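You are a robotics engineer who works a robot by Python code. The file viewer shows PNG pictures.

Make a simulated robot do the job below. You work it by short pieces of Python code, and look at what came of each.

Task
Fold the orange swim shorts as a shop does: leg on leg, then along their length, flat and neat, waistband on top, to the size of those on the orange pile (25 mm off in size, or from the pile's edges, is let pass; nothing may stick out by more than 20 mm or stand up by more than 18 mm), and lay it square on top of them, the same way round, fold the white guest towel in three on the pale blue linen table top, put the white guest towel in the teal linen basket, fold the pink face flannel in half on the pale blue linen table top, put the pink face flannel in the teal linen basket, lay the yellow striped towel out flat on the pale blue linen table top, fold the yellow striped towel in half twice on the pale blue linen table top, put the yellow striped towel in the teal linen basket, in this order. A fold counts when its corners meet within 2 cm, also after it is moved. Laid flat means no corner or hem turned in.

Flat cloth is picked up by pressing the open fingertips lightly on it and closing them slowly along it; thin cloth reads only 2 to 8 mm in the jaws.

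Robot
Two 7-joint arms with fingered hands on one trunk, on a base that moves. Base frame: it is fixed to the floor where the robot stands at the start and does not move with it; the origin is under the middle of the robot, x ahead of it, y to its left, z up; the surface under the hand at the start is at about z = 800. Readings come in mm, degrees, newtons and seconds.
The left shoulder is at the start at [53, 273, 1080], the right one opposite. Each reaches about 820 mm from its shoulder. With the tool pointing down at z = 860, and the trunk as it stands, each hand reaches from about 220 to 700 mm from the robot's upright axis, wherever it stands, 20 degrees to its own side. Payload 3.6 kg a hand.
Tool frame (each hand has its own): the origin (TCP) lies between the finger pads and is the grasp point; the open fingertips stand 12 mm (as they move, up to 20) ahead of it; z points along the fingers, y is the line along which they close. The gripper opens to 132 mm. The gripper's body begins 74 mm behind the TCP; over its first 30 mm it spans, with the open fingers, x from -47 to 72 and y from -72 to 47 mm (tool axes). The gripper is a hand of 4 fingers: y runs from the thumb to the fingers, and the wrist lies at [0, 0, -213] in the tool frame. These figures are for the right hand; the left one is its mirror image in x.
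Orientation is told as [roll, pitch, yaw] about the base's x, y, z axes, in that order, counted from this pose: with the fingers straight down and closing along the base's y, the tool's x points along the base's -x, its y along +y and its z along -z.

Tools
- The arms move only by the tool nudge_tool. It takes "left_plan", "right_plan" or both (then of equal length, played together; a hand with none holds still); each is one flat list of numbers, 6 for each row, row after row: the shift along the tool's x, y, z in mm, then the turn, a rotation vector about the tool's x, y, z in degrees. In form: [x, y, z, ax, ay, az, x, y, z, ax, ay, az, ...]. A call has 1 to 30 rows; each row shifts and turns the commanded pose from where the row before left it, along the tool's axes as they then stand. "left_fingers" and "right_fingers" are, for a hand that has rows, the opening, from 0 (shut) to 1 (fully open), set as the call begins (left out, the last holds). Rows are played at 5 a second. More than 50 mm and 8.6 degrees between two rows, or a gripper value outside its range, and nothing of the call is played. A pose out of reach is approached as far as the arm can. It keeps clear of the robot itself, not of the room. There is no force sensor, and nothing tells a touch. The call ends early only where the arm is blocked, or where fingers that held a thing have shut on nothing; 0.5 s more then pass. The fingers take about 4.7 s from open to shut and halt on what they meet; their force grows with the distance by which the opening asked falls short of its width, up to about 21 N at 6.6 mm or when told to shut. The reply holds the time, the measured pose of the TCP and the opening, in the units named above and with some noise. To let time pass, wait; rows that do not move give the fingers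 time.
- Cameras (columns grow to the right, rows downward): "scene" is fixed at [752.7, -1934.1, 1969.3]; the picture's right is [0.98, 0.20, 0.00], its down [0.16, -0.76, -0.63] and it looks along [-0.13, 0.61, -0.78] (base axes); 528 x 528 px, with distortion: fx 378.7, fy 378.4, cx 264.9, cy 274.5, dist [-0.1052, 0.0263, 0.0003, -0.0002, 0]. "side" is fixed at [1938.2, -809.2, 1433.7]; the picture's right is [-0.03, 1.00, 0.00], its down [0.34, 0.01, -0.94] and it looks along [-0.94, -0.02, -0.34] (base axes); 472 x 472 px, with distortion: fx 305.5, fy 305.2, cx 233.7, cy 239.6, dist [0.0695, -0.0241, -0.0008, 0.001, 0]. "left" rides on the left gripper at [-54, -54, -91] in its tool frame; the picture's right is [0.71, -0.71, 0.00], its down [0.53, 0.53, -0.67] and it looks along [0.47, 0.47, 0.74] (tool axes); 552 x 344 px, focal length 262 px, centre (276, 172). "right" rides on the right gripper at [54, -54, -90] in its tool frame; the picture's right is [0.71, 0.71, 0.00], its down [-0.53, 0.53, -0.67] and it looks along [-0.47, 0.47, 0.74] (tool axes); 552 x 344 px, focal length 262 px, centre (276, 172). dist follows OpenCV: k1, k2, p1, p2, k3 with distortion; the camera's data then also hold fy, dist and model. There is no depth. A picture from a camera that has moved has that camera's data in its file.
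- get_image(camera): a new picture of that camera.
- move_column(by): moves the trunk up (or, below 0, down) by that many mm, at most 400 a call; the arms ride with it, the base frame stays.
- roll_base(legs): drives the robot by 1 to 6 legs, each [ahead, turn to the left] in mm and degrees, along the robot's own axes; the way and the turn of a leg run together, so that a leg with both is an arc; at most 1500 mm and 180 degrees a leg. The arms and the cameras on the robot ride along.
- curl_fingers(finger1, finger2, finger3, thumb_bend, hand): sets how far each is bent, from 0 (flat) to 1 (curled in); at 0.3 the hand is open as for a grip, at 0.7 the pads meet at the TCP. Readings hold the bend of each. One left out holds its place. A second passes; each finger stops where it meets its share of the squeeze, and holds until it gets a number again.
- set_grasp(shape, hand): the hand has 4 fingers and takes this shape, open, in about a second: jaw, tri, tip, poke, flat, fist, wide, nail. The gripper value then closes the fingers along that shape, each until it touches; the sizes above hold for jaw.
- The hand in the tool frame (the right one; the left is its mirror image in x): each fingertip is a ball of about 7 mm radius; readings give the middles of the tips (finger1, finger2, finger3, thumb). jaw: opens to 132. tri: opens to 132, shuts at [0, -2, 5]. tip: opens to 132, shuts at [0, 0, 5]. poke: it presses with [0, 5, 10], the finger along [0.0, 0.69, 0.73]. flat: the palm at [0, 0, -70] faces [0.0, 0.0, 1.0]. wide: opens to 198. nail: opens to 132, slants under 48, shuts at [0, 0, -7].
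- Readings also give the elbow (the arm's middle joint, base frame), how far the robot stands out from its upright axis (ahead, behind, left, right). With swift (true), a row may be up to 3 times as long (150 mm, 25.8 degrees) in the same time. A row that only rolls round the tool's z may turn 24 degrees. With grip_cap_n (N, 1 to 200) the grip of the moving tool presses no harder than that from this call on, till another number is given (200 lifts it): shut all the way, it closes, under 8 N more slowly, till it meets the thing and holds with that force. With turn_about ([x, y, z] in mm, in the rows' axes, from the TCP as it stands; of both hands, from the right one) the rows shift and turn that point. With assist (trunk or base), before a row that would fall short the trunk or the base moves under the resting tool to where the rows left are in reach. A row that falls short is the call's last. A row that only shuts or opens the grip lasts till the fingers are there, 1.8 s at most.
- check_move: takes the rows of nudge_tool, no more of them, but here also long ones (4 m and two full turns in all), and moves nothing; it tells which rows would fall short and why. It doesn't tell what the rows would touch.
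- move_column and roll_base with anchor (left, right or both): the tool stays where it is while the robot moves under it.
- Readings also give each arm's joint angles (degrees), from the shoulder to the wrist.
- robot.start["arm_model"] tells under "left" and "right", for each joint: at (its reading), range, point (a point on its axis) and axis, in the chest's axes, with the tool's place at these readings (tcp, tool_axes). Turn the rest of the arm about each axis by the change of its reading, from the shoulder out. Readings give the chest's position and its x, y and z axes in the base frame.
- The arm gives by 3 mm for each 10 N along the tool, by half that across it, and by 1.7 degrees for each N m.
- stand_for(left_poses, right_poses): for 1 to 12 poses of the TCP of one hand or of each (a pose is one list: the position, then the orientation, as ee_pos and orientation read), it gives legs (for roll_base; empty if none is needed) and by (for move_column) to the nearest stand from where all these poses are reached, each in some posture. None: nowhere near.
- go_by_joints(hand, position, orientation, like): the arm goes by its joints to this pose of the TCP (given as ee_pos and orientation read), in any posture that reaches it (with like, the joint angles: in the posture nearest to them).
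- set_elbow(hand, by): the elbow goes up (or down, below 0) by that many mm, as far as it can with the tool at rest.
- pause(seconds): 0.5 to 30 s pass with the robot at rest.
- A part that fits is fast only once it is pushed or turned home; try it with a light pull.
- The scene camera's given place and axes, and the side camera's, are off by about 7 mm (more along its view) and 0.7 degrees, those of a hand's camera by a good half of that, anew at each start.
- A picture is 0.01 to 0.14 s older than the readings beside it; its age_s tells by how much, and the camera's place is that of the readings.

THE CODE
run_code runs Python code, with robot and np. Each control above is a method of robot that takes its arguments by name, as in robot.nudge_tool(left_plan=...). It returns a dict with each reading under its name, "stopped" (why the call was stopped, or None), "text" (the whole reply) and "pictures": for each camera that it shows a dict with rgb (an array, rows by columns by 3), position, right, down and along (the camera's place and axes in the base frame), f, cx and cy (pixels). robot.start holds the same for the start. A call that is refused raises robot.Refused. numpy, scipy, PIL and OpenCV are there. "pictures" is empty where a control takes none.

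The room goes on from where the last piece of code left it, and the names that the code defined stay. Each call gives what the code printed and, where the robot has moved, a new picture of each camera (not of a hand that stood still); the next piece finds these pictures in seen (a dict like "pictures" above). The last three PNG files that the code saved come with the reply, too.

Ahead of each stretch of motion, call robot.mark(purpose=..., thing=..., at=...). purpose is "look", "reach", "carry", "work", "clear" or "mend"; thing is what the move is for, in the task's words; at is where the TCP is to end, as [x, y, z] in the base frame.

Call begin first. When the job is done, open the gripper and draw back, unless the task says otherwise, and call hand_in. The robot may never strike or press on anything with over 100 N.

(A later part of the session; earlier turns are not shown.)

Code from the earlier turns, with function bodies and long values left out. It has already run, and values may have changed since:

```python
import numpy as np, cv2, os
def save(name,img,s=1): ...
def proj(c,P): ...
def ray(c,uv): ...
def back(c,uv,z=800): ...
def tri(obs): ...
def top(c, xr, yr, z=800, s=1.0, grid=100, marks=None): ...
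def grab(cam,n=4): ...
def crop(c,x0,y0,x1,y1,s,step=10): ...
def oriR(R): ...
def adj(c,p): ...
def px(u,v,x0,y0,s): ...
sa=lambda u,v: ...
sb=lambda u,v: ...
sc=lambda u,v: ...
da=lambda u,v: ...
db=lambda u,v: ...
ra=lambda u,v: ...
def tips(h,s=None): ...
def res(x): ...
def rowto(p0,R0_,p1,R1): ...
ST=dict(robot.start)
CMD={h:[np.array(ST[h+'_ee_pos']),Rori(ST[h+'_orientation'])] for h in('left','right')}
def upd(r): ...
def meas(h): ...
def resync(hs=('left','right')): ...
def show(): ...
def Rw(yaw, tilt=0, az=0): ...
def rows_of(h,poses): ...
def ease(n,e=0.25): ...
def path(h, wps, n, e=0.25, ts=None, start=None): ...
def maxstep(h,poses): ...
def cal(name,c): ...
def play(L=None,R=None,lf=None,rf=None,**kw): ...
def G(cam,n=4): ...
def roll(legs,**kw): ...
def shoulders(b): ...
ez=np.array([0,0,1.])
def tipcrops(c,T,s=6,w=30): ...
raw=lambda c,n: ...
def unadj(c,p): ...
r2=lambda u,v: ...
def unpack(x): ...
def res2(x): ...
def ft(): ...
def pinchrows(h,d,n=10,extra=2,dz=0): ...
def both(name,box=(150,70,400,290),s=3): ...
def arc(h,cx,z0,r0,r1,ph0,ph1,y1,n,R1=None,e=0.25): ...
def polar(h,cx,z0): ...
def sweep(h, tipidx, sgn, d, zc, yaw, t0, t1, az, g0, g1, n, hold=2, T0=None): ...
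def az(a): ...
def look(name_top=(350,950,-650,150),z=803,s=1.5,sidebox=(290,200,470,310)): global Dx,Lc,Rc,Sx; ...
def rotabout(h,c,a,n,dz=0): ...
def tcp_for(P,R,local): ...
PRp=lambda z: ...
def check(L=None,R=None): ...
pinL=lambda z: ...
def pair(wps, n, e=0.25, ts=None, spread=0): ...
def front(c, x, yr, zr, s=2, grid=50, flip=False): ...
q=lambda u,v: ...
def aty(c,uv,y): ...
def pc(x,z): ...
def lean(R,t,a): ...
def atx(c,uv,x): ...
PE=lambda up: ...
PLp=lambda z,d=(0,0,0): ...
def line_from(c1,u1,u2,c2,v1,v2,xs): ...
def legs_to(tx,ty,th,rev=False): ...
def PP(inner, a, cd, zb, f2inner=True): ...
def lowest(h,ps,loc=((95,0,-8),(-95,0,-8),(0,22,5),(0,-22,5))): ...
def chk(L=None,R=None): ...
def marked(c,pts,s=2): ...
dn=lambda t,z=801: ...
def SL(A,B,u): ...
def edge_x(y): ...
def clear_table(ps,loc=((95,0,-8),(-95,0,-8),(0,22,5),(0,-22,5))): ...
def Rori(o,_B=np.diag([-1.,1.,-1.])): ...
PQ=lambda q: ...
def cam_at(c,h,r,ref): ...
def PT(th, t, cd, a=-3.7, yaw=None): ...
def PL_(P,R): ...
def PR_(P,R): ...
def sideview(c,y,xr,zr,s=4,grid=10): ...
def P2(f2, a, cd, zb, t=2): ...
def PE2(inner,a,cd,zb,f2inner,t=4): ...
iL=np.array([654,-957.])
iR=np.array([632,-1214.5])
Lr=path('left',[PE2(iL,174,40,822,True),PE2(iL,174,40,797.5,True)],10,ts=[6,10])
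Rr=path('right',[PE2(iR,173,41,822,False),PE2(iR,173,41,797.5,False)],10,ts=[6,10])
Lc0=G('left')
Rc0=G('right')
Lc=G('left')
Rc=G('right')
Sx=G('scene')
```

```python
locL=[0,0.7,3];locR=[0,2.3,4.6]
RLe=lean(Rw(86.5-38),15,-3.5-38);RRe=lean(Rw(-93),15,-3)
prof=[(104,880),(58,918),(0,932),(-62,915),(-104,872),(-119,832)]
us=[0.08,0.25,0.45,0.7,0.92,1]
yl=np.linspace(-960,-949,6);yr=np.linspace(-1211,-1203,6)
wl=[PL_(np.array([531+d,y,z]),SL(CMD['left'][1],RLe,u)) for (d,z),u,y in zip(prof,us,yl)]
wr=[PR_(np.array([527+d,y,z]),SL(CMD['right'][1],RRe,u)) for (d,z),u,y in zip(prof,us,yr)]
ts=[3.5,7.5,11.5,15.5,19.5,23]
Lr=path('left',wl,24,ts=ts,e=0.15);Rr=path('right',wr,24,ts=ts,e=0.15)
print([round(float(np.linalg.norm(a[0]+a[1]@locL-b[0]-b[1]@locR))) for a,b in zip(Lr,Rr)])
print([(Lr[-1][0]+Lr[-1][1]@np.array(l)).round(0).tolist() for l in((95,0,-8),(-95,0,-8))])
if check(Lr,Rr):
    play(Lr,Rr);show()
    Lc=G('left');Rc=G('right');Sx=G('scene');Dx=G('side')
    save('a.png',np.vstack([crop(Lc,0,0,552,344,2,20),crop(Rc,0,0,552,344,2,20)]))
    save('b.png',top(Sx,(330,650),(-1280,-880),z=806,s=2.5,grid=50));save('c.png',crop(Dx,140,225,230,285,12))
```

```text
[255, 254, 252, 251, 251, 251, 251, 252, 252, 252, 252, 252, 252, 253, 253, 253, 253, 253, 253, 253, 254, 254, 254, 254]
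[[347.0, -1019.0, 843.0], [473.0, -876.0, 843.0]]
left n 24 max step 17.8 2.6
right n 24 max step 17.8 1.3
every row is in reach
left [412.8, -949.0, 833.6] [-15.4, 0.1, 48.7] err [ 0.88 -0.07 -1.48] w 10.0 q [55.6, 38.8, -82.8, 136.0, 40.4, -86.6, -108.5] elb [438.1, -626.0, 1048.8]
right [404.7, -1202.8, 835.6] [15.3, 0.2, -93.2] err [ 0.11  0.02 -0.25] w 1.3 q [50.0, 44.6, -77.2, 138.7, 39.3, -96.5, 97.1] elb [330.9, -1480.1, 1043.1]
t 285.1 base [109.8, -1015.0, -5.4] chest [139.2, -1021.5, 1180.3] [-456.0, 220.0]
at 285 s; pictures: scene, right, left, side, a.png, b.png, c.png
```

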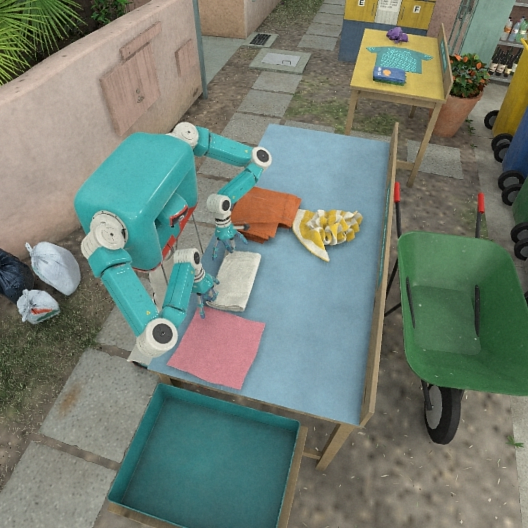

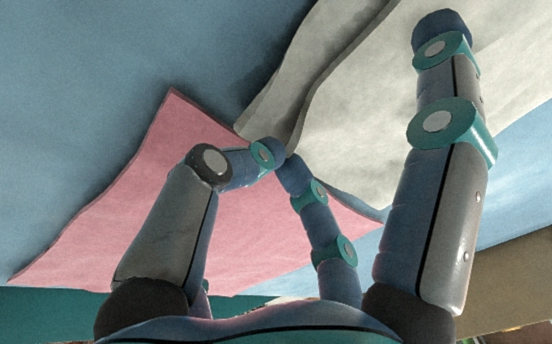

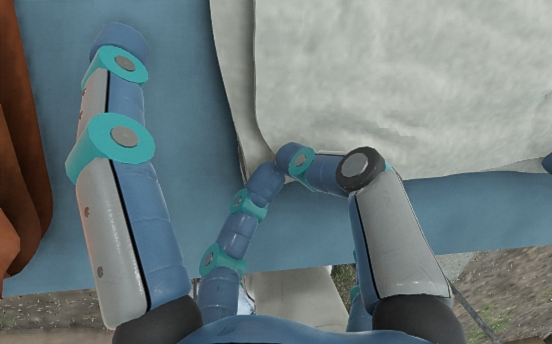

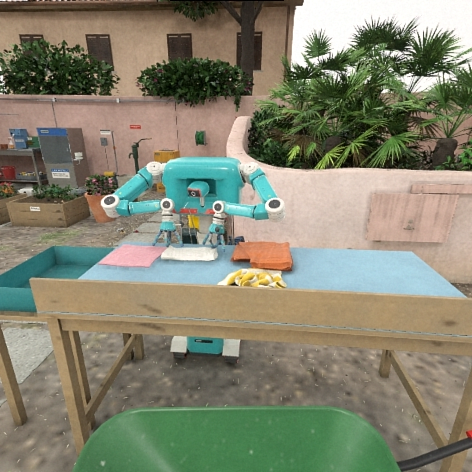

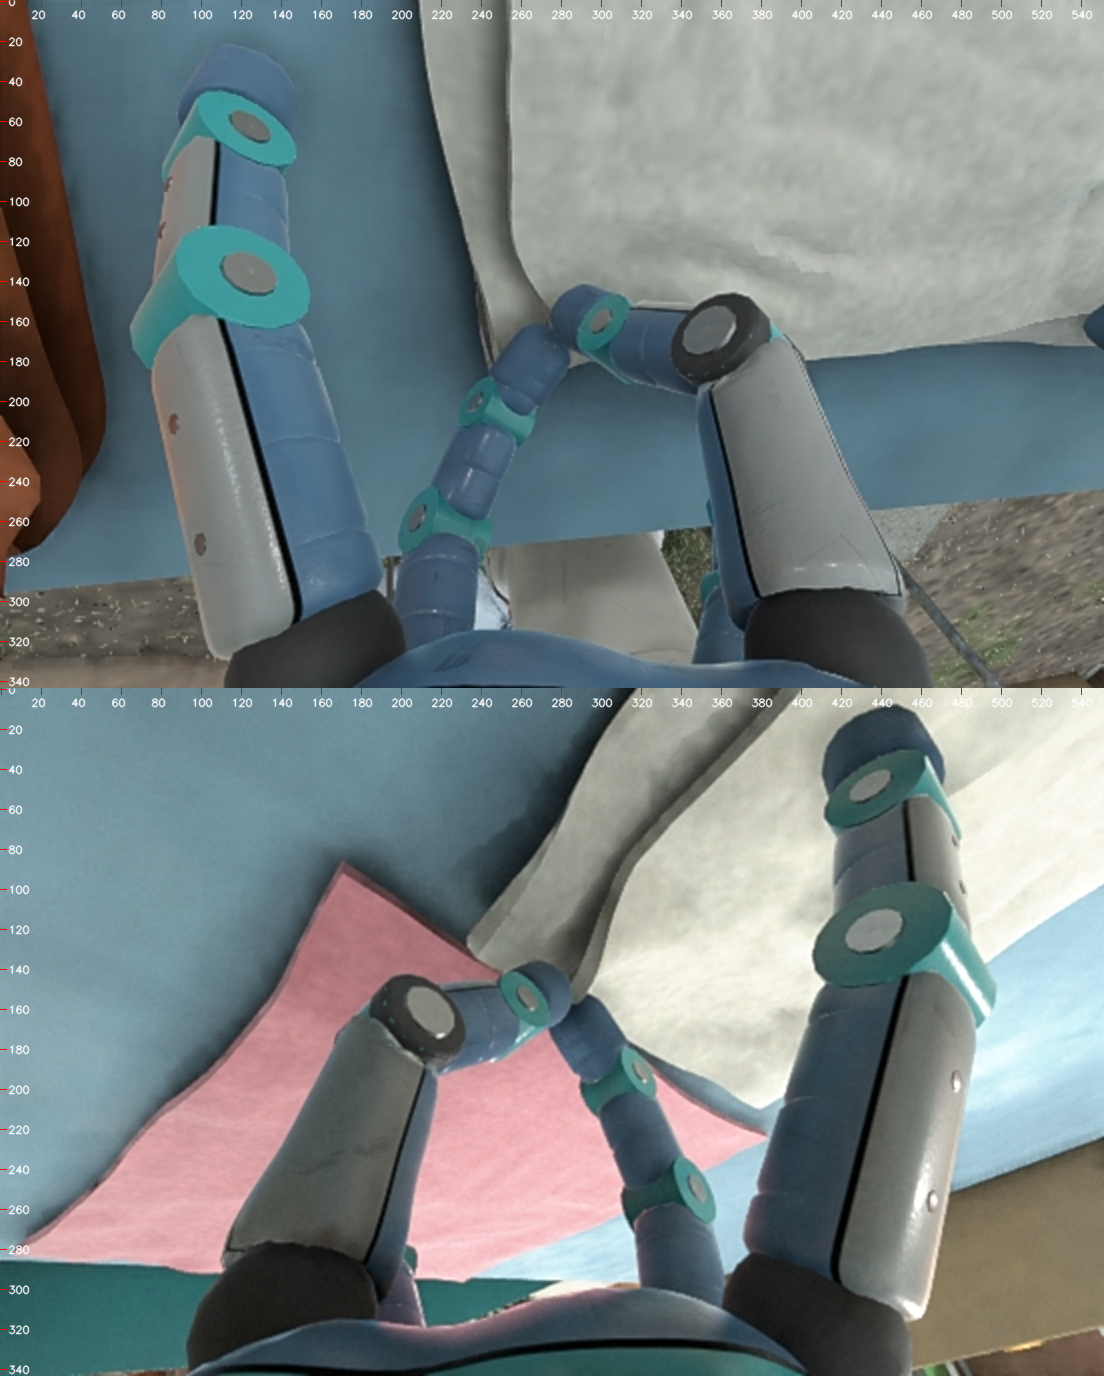

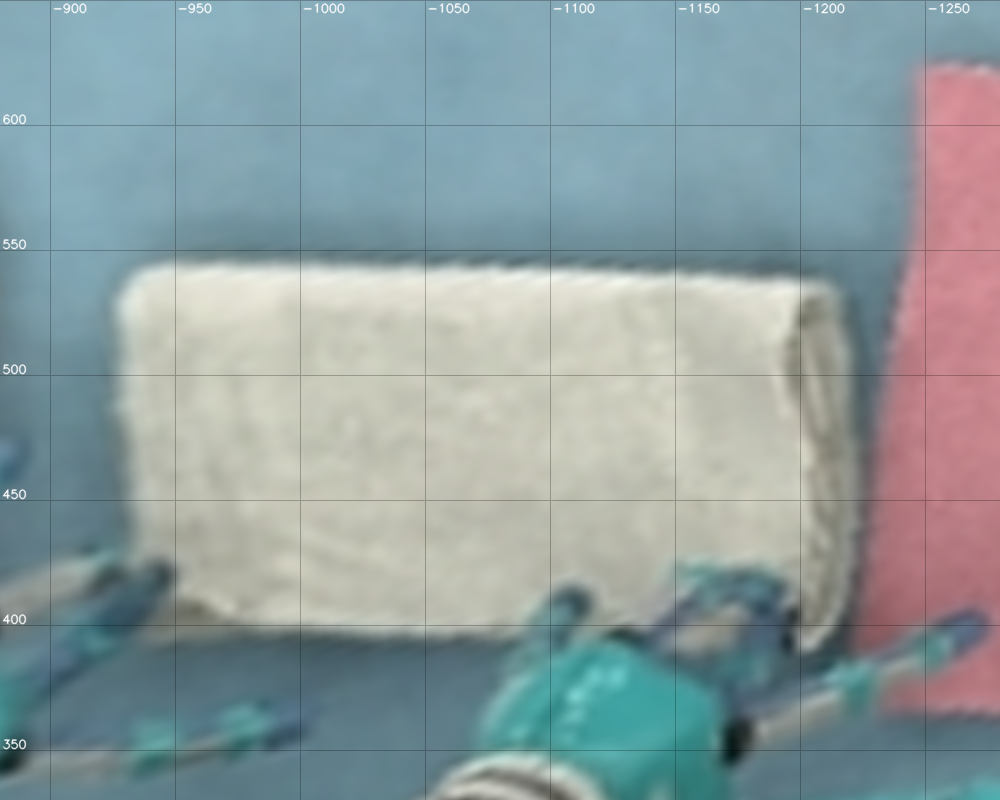

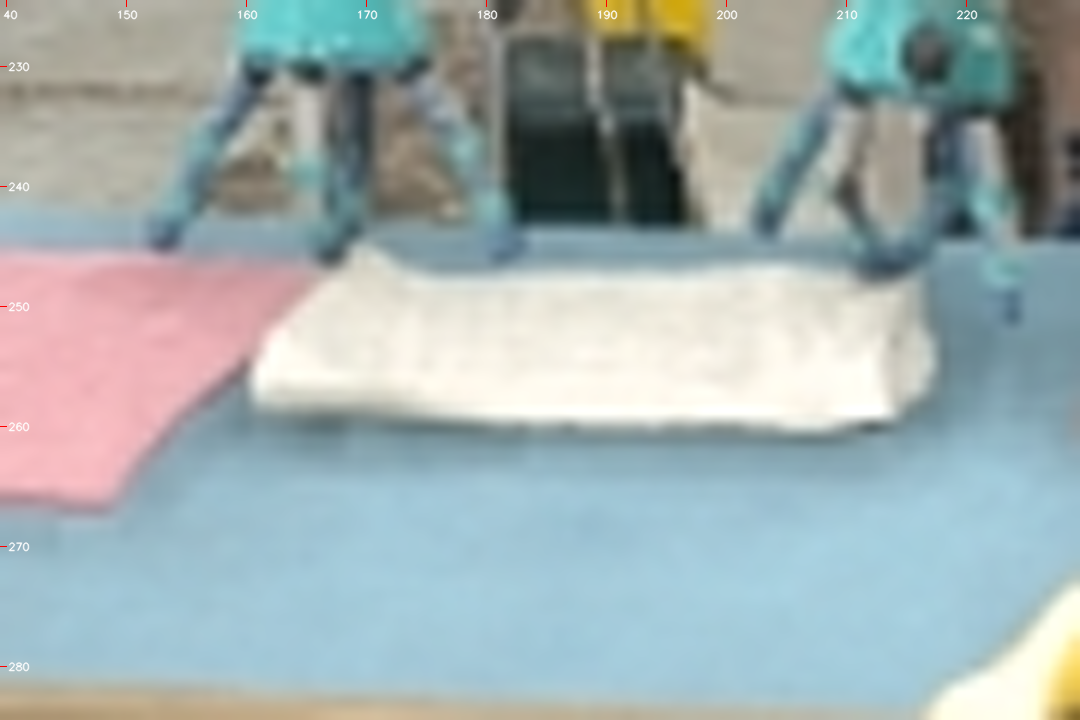

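```python
save('a.png',np.hstack([top(Lc,(360,480),(-1060,-900),z=812,s=4,grid=10,marks=tips('left',ST)),top(Rc,(360,480),(-1250,-1110),z=812,s=4,grid=10,marks=tips('right',ST))]))
save('b.png',np.vstack([crop(Lc,200,100,400,220,5,10),crop(Rc,200,60,400,200,5,10)]))
print(tips('left',ST),tips('right',ST))
save('c.png',crop(Sx,195,280,265,320,14,5))
```

```text
[[  462.41  -893.3    829.36]
 [  409.12  -945.11   830.37]
 [  363.46 -1006.56   829.63]
 [  417.6   -953.49   832.71]] [[  410.27 -1128.58   832.2 ]
 [  414.14 -1203.52   833.21]
 [  401.28 -1280.62   832.68]
 [  402.26 -1202.04   830.26]]
at 285 s; pictures: a.png, b.png, c.png
```

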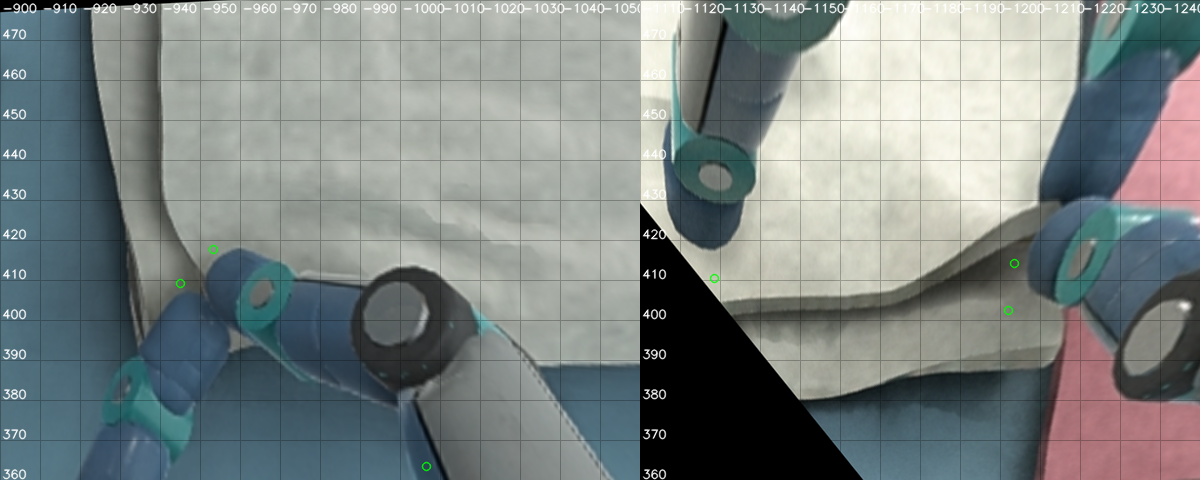

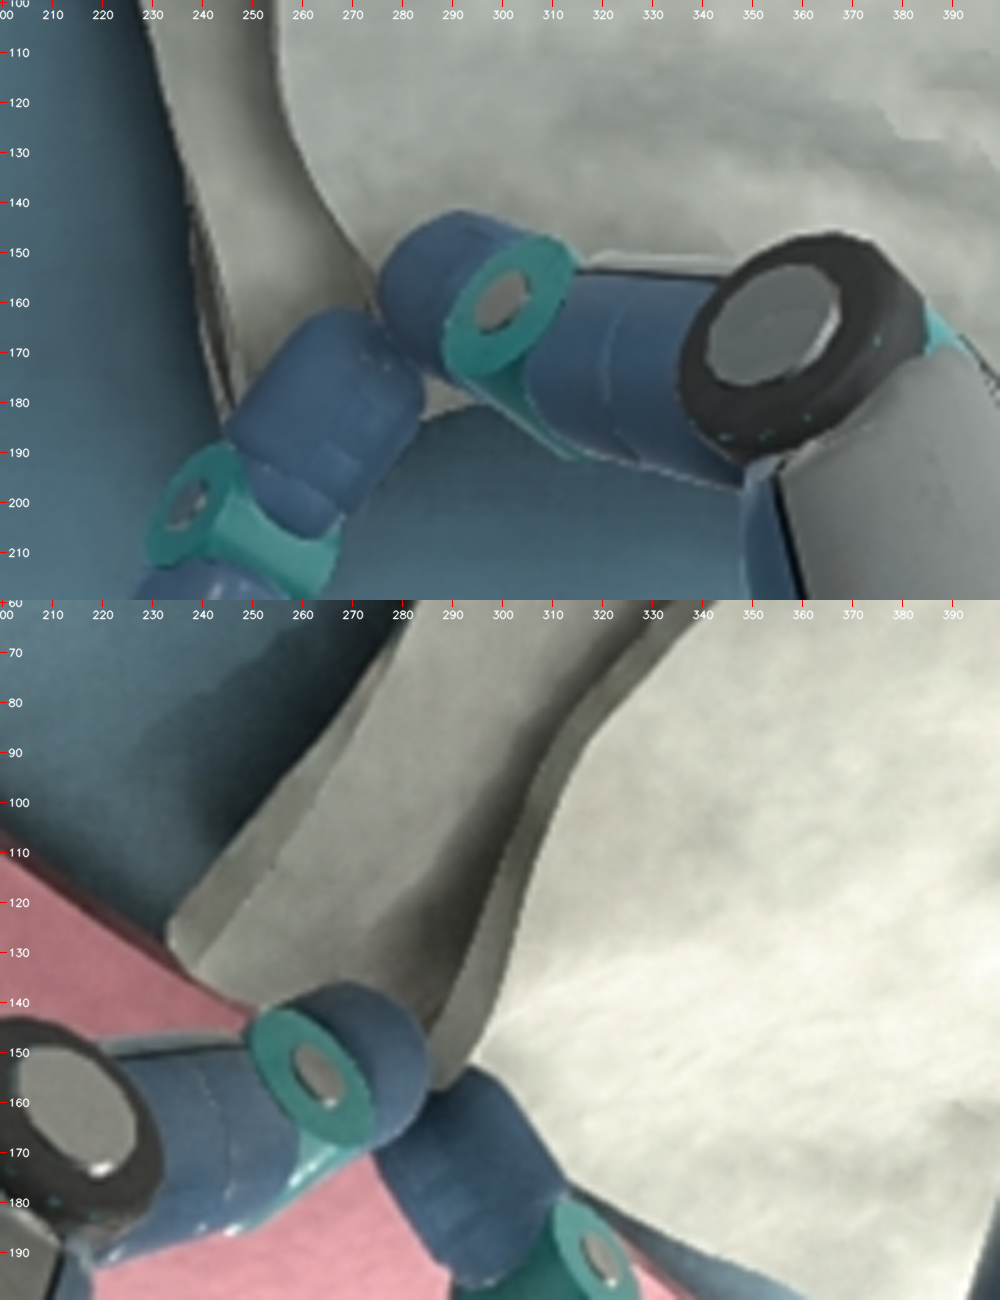

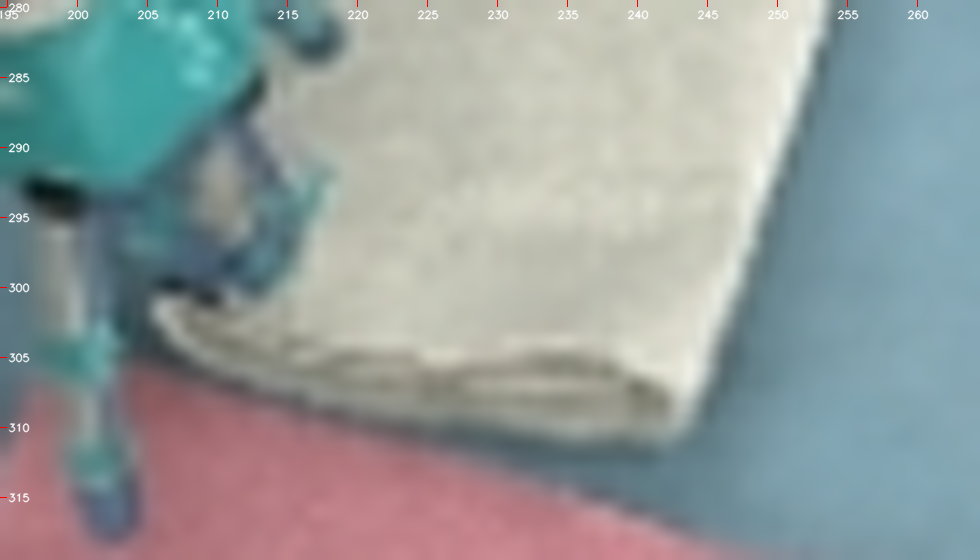

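```python
Lr=path('left',[PL_(np.array([409,-945.5,826.]),RLe)],4);Rr=path('right',[PR_(np.array([400,-1204,825.]),RRe)],4)
play(Lr,Rr)
Sx0=G('scene')
robot.mark(purpose='clear',thing='white guest towel',at=[365,-1195,870])
play(pinchrows('left',-RLe[:,1]*5,n=3,extra=1),pinchrows('right',RRe[:,1]*7,n=3,extra=1),lf=20/132,rf=18/132)
Lc0=G('left');Rc0=G('right')
RLs=lean(Rw(86.5-38),6,-3.5-38);RRs=lean(Rw(-93),6,-3)
Lr=path('left',[(np.array([398,-943,831.]),RLs),(np.array([376,-940,831.]),RLs),(np.array([372,-948,880.]),RLs)],11,ts=[3,6.5,11])
Rr=path('right',[(np.array([392,-1204,830.]),RRs),(np.array([372,-1205,830.]),RRs),(np.array([368,-1196,880.]),RRs)],11,ts=[3,6.5,11])
if check(Lr,Rr):
    play(Lr,Rr);show()
    Lc=G('left');Rc=G('right');Sx=G('scene');Dx=G('side')
    save('a.png',np.vstack([crop(Lc,0,0,552,344,2,20),crop(Rc,0,0,552,344,2,20)]))
    save('b.png',np.hstack([top(Lc,(350,560),(-1060,-900),z=814,s=3.5,grid=10),top(Rc,(350,560),(-1250,-1090),z=814,s=3.5,grid=10)]))
    save('c.png',top(Sx,(330,600),(-1280,-880),z=808,s=2.5,grid=50))
```

```text
left n 11 max step 15.2 3.5
right n 11 max step 15.5 3.5
every row is in reach
left [372.5, -948.0, 878.8] [-6.3, 0.0, 48.6] err [ 0.5  0.  -1.2] w 19.2 q [61.3, 33.4, -77.9, 140.2, 57.5, -96.9, -101.4] elb [458.0, -662.9, 1065.1]
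right [367.7, -1196.4, 879.4] [6.4, 0.0, -93.2] err [-0.3 -0.4 -0.6] w 19.2 q [54.6, 43.4, -71.4, 143.9, 57.4, -101.7, 102.8] elb [350.9, -1469.9, 1061.0]
t 290.2 base [109.8, -1015.0, -5.4] chest [139.3, -1021.4, 1180.4] [-456.0, 220.0]
at 290 s; pictures: scene, right, left, side, a.png, b.png, c.png
```

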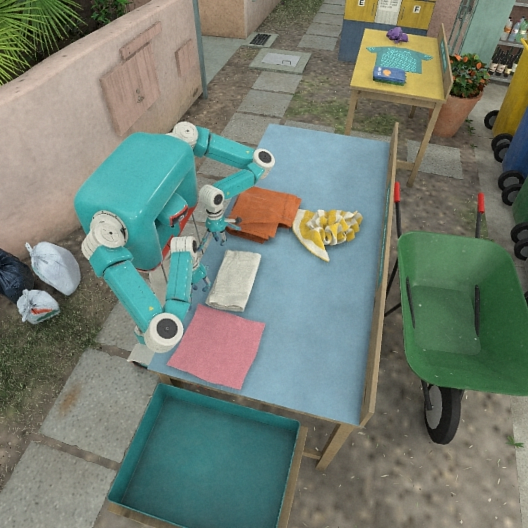

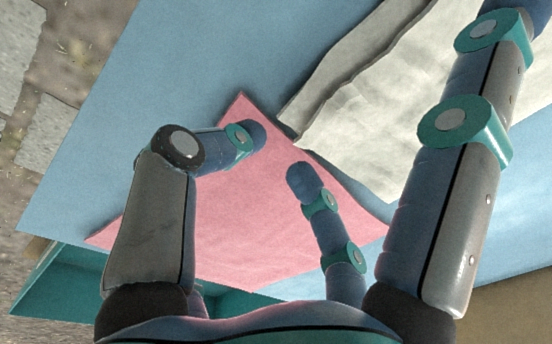

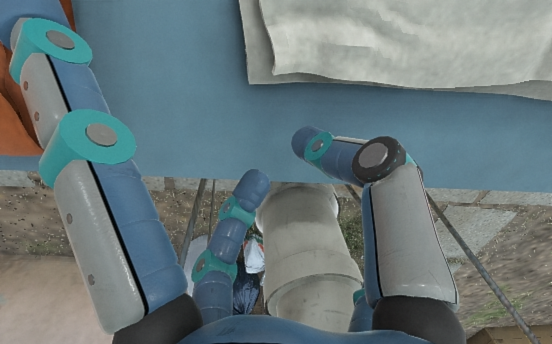

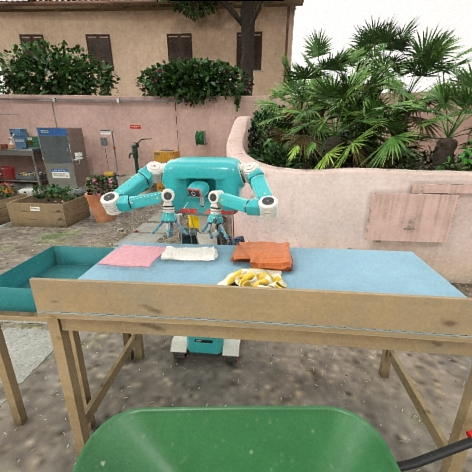

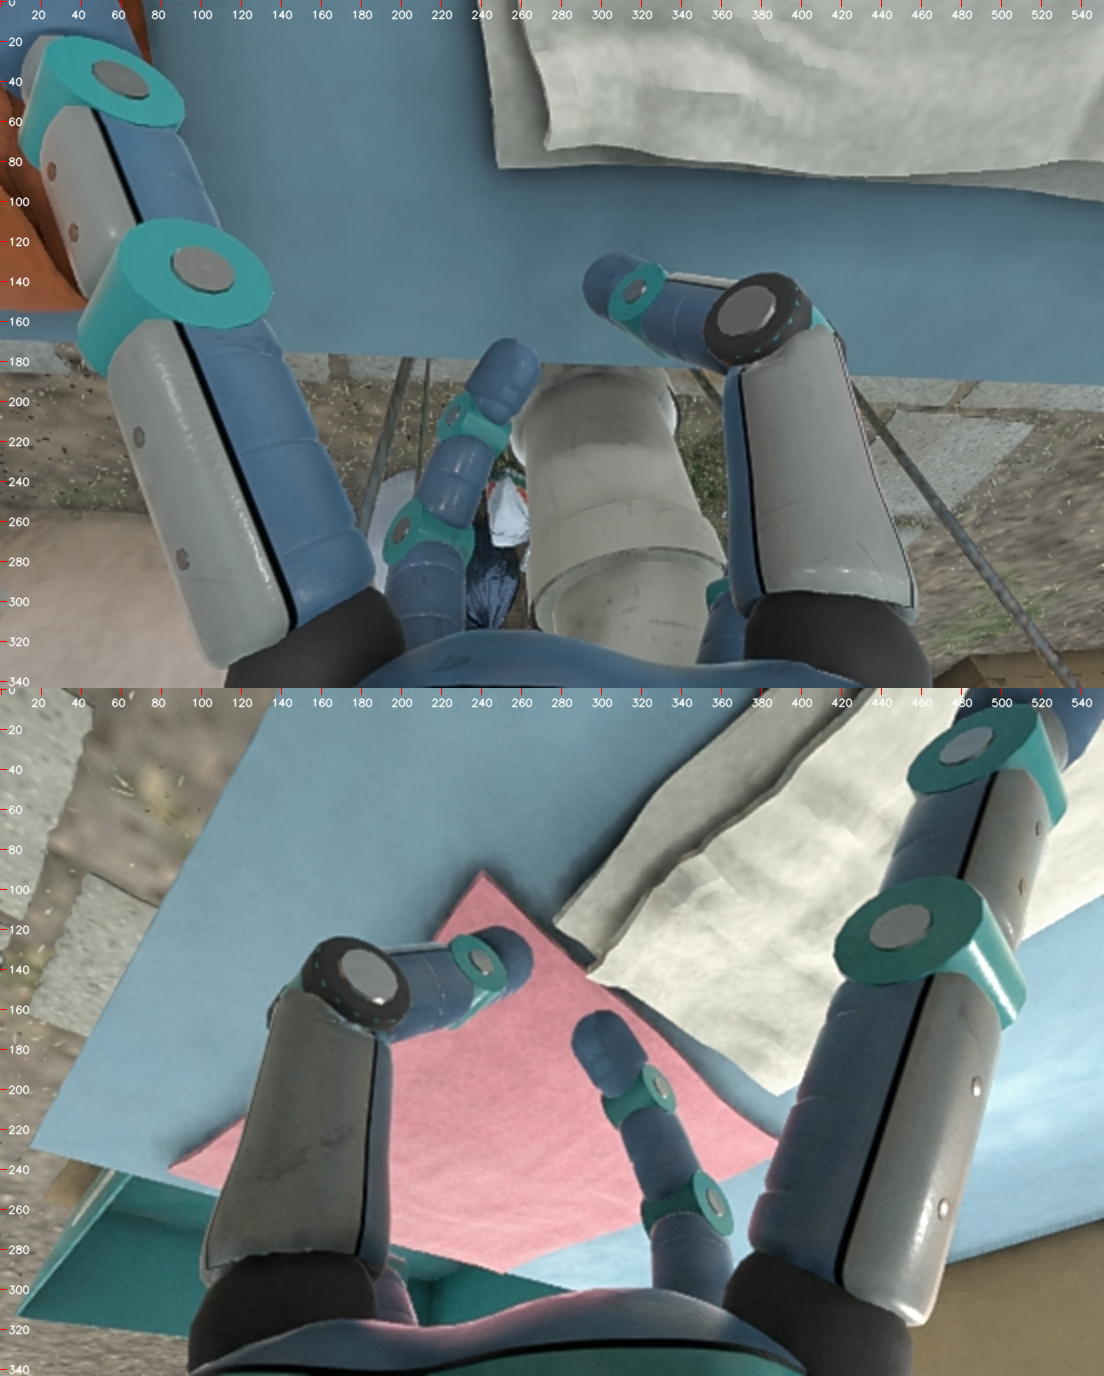

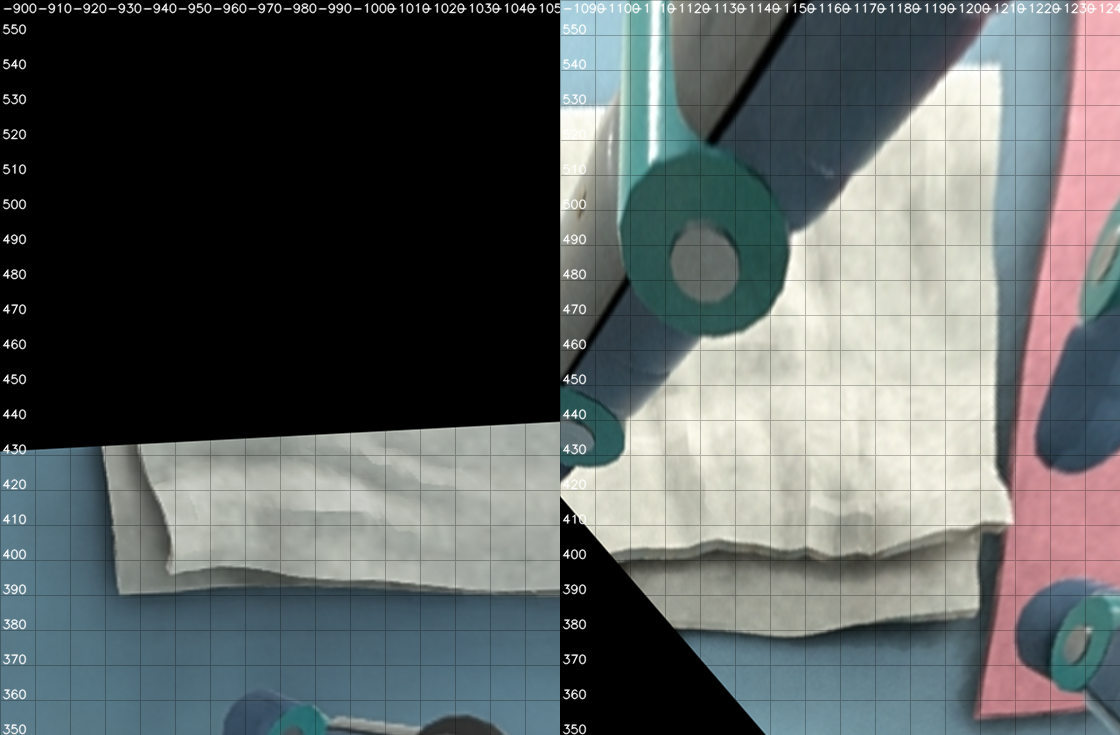

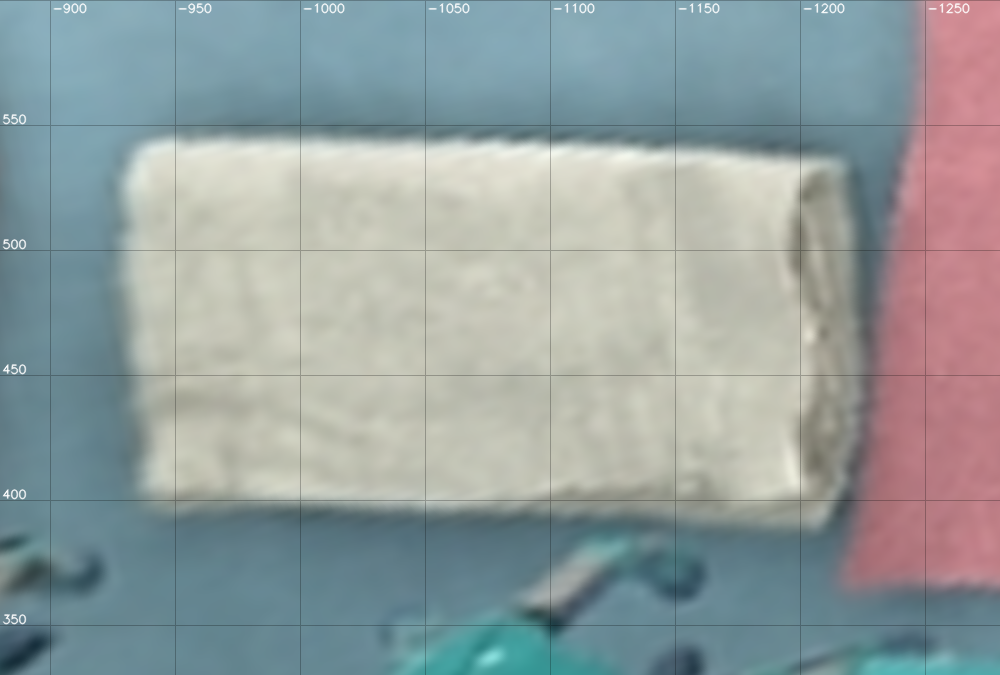

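```python
Sx=G('scene',16);Dx=G('side',12)
save('a.png',np.vstack([sideview(Sx,-1212,(370,560),(780,850),s=6),sideview(Rc,-1212,(370,560),(780,850),s=6)]))
save('b.png',crop(Rc,255,60,365,170,9,10));save('c.png',crop(Dx,155,238,225,268,16,5))
for z in(812,816,820,824,828):print(z,back(Rc,(293.5,142.5),z),back(Lc,(272.5,74),z))
for z in(800,804,808,812):print(z,back(Rc,(276,116),z),back(Lc,(248.5,83),z))
```

```text
812 [  411.53 -1218.82   812.  ] [ 395.9 -948.3  812. ]
816 [  408.78 -1216.7    816.  ] [ 397.1  -947.95  816.  ]
820 [  406.04 -1214.59   820.  ] [ 398.31 -947.6   820.  ]
824 [  403.29 -1212.47   824.  ] [ 399.52 -947.26  824.  ]
828 [  400.55 -1210.35   828.  ] [ 400.72 -946.91  828.  ]
800 [  391.53 -1215.02   800.  ] [ 385.96 -933.85  800.  ]
804 [  389.48 -1213.15   804.  ] [ 387.31 -933.86  804.  ]
808 [  387.42 -1211.28   808.  ] [ 388.66 -933.87  808.  ]
812 [  385.37 -1209.41   812.  ] [ 390.02 -933.88  812.  ]
at 290 s; pictures: a.png, b.png, c.png
```

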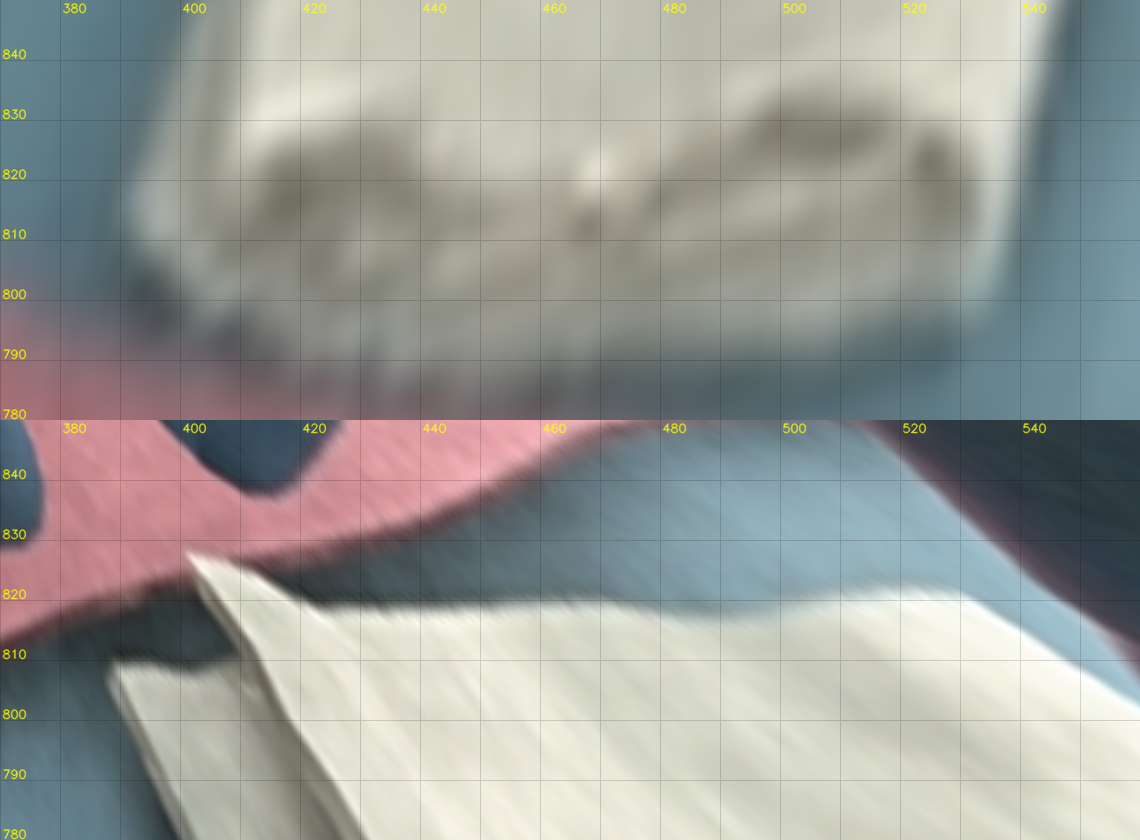

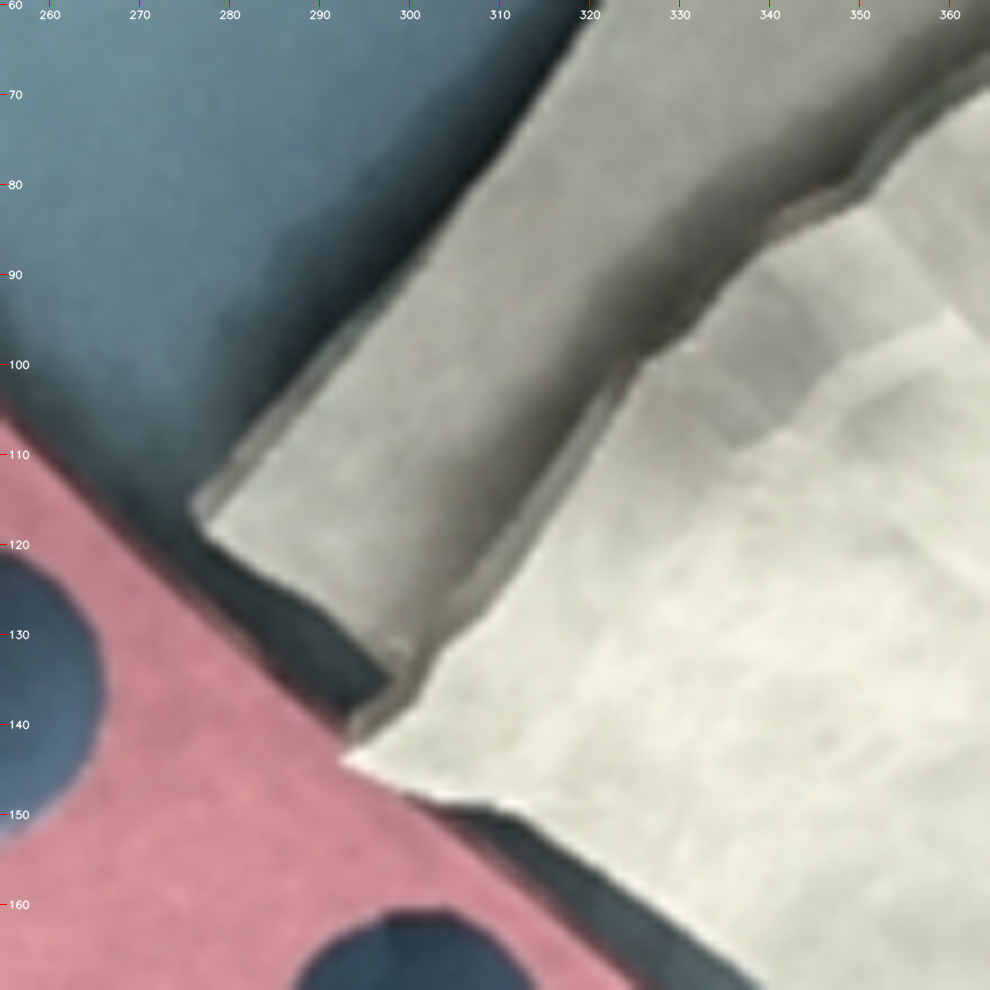

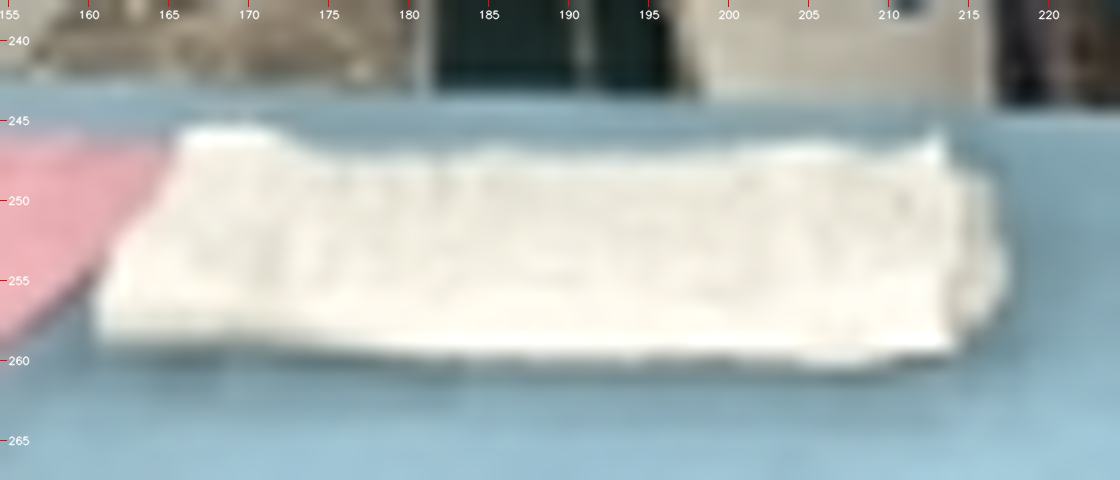

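```python
def PS(pin,a,cd,zp,zs,f2pin):
    # one fingertip (the pin) at 'pin', the other cd away along azimuth a; zp, zs: tip bottoms
    t=np.degrees(np.arcsin((zs-zp)/cd));R=lean(Rw(a+90 if f2pin else a-90),t,a)
    return (tcp_for([pin[0],pin[1],zp+7],R,[0,cd/2 if f2pin else -cd/2,5]),R)
pinL=np.array([529,-1002.]);pinR=np.array([524,-1191.])
aL,aR=154.5,184
sL=PS(pinL,aL,33,806.3,807.3,False);sR=PS(pinR,aR,33,805.5,806.5,True)
Lr=path('left',[(sL[0]+np.array([-40,12,45]),SL(CMD['left'][1],sL[1],.8)),(sL[0]+ez*22,sL[1]),sL],14,ts=[6,10,14])
Rr=path('right',[(sR[0]+np.array([-40,0,45]),SL(CMD['right'][1],sR[1],.8)),(sR[0]+ez*22,sR[1]),sR],14,ts=[6,10,14])
cds=[min(146,33+5.6*(i+1)) for i in range(21)]
L2=[PS(pinL,aL,c,805.8,np.interp(c,[33,100,125,146],[807.3,807.3,811,813]),False) for c in cds]
R2=[PS(pinR,aR,c,805,np.interp(c,[33,90,115,146],[806.5,806.5,811,813]),True) for c in cds]
print([(p+R@np.array([-95,0,-8])).round(0).tolist() for p,R in L2[::10]])
robot.mark(purpose='work',thing='white guest towel',at=list(R2[-1][0]))
if check(Lr+L2,Rr+R2):
    play(Lr,Rr);show()
    Lc0=G('left');Rc0=G('right')
    save('a.png',np.vstack([crop(Lc0,0,0,552,344,2,20),crop(Rc0,0,0,552,344,2,20)]))
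```

```text
[[553.0, -908.0, 827.0], [527.0, -896.0, 827.0], [505.0, -885.0, 829.0]]
left n 35 max step 22.5 2.7
right n 35 max step 20.7 1.6
every row is in reach
left [514.2, -995.2, 819.0] [1.3, -0.1, 64.1] err [-0.05 -0.23  0.2 ] w 19.6 q [62.9, 26.4, -73.5, 99.2, 65.7, -87.6, -117.4] elb [464.0, -702.0, 1062.8]
right [507.5, -1191.3, 819.7] [-1.2, 0.3, -85.8] err [-0.2   0.84  1.7 ] w 18.1 q [58.1, 38.3, -69.6, 105.5, 66.0, -87.6, 66.3] elb [370.9, -1444.1, 1066.9]
t 293.5 base [109.8, -1015.0, -5.4] chest [138.5, -1021.3, 1181.7] [-456.0, 220.0]
at 293 s; pictures: scene, right, left, side, a.png
```

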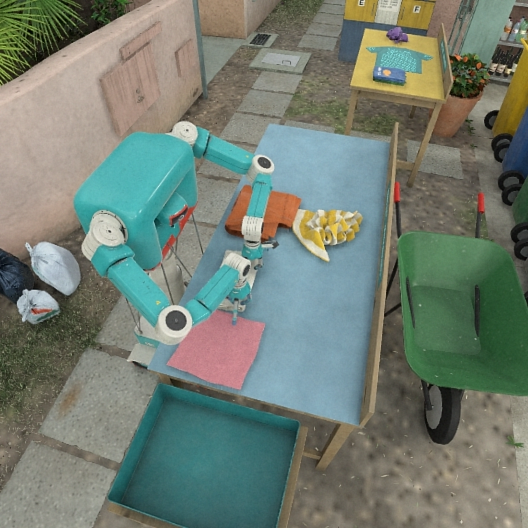

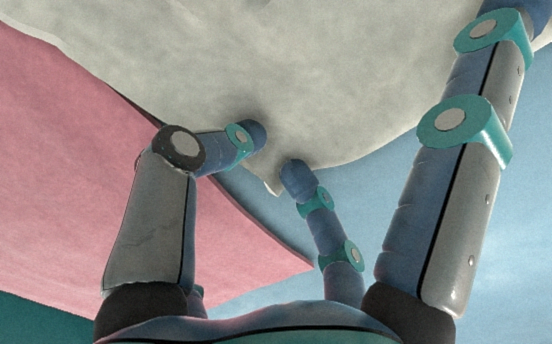

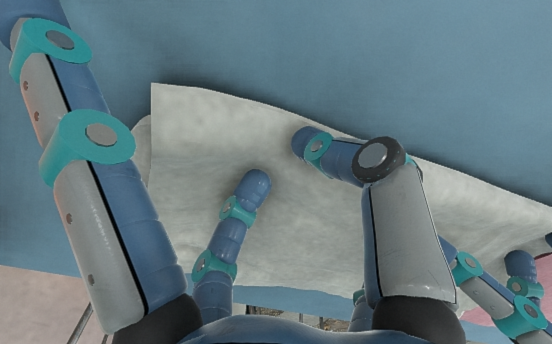

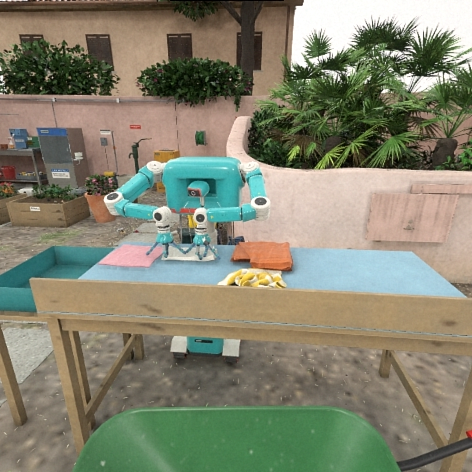

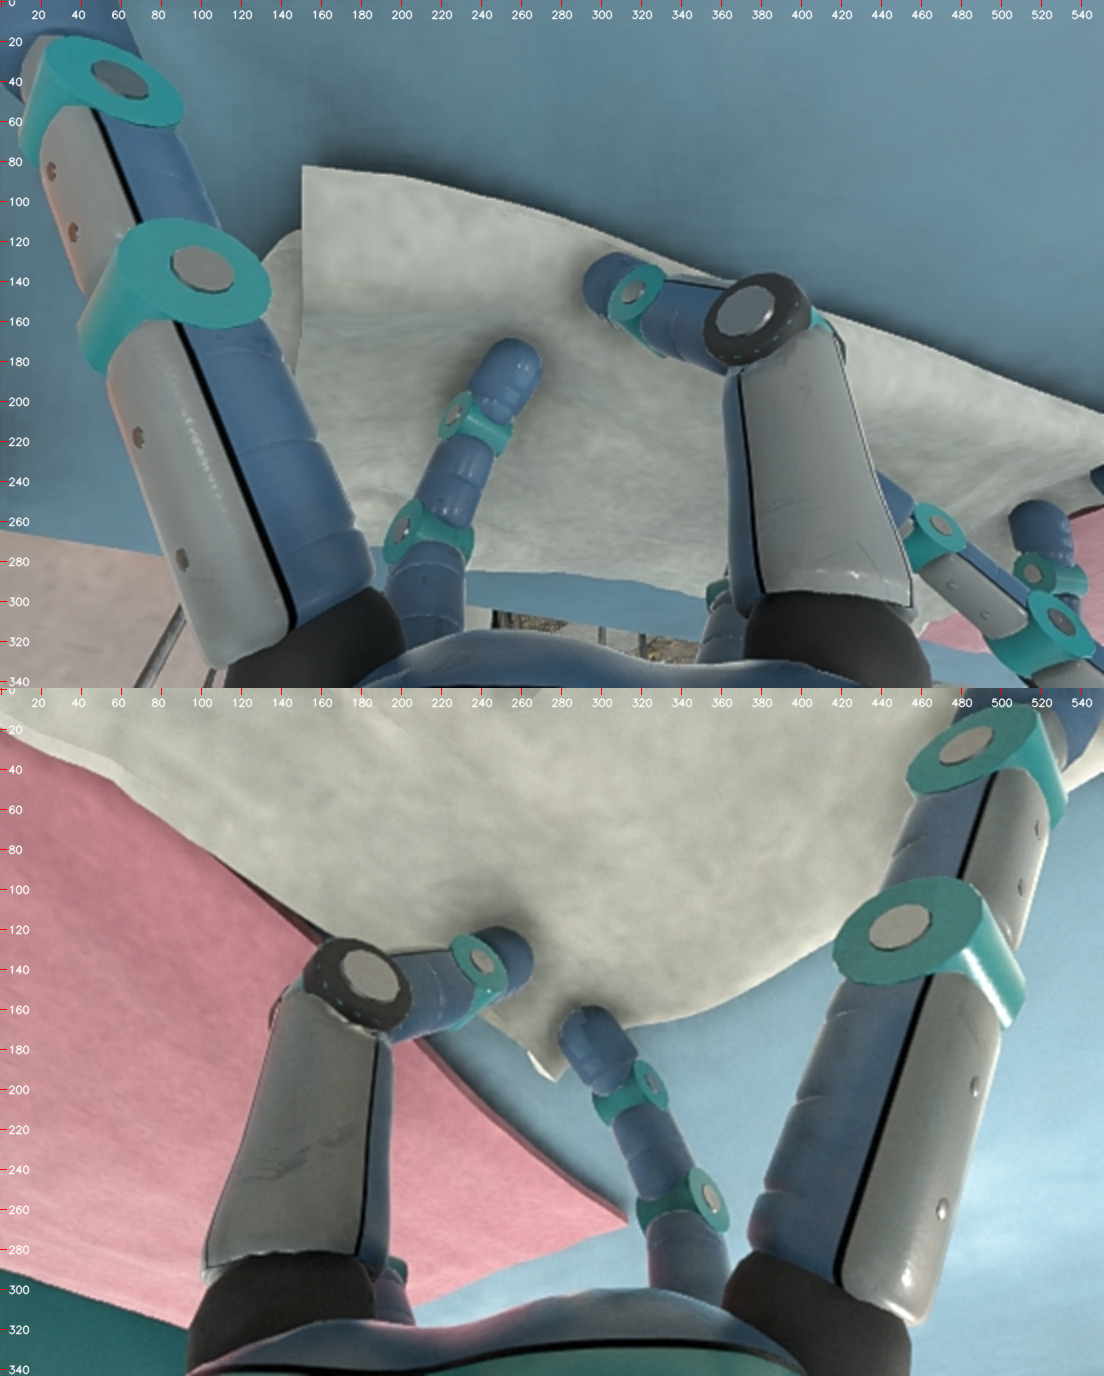

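```python
L2=[PS(pinL,aL,c,np.interp(c,[33,60],[805.5,804]),np.interp(c,[33,100,125,146],[807,807.5,811,813]),False) for c in cds]
R2=[PS(pinR,aR,c,np.interp(c,[33,60],[805,804]),np.interp(c,[33,90,115,146],[807,807.5,811,813]),True) for c in cds]
play(L2,R2,lf=1,rf=1);show();print(tips('left',ST),tips('right',ST))
robot.mark(purpose='clear',thing='white guest towel',at=[425,-1180,875])
Lr=path('left',[(CMD['left'][0]+ez*22,CMD['left'][1]),(np.array([425,-975,880.]),Rw(70))],8,ts=[3,8])
Rr=path('right',[(CMD['right'][0]+ez*22,CMD['right'][1]),(np.array([410,-1185,880.]),Rw(-90))],8,ts=[3,8])
play(Lr[:3],Rr[:3]);play(Lr[3:],Rr[3:],lf=50/132,rf=50/132);show()
Lc=G('left');Rc=G('right');Sx=G('scene',8);Dx=G('side')
save('a.png',np.vstack([crop(Lc,0,0,552,344,2,20),crop(Rc,0,0,552,344,2,20)]))
save('b.png',np.hstack([top(Lc,(350,560),(-1060,-900),z=810,s=3.5,grid=10),top(Rc,(350,560),(-1250,-1090),z=810,s=3.5,grid=10)]))
save('c.png',top(Sx,(330,600),(-1280,-880),z=808,s=2.5,grid=50))
```

```text
left [463.9, -970.8, 818.5] [2.9, 0.2, 64.7] err [ 0.39 -0.03 -1.99] w 132.0 q [59.6, 30.2, -74.9, 110.9, 64.6, -89.7, -109.7] elb [455.0, -675.9, 1053.9]
right [451.6, -1196.0, 819.5] [-3.1, 0.3, -85.9] err [-0.02  0.06 -0.99] w 130.3 q [55.4, 41.6, -71.4, 116.5, 65.3, -89.1, 73.8] elb [355.9, -1462.2, 1062.0]
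t 298.2 base [109.8, -1015.0, -5.4] chest [139.4, -1021.6, 1181.9] [-456.0, 220.0]
[[  505.28  -884.03   826.56]
 [  398.11  -938.49   816.6 ]
 [  424.4  -1055.19   825.72]
 [  529.2  -1001.26   807.84]] [[  445.79 -1102.71   826.85]
 [  523.5  -1191.8    810.39]
 [  458.89 -1289.35   826.39]
 [  379.61 -1201.05   818.3 ]]
left [425.3, -974.8, 878.6] [-0.2, 0.2, 69.9] err [ 0.3  0.2 -1.4] w 57.3 q [62.7, 30.1, -71.5, 124.4, 66.7, -97.0, -92.5] elb [463.9, -682.0, 1070.0]
right [409.5, -1185.1, 879.3] [0.3, -0.1, -90.2] err [-0.5 -0.1 -0.7] w 56.0 q [58.0, 42.3, -68.2, 131.6, 67.1, -97.2, 91.0] elb [363.9, -1462.0, 1076.9]
t 300.8 base [109.9, -1015.0, -5.4] chest [139.5, -1021.5, 1181.9] [-456.0, 220.0]
at 301 s; pictures: scene, right, left, side, a.png, b.png, c.png
```

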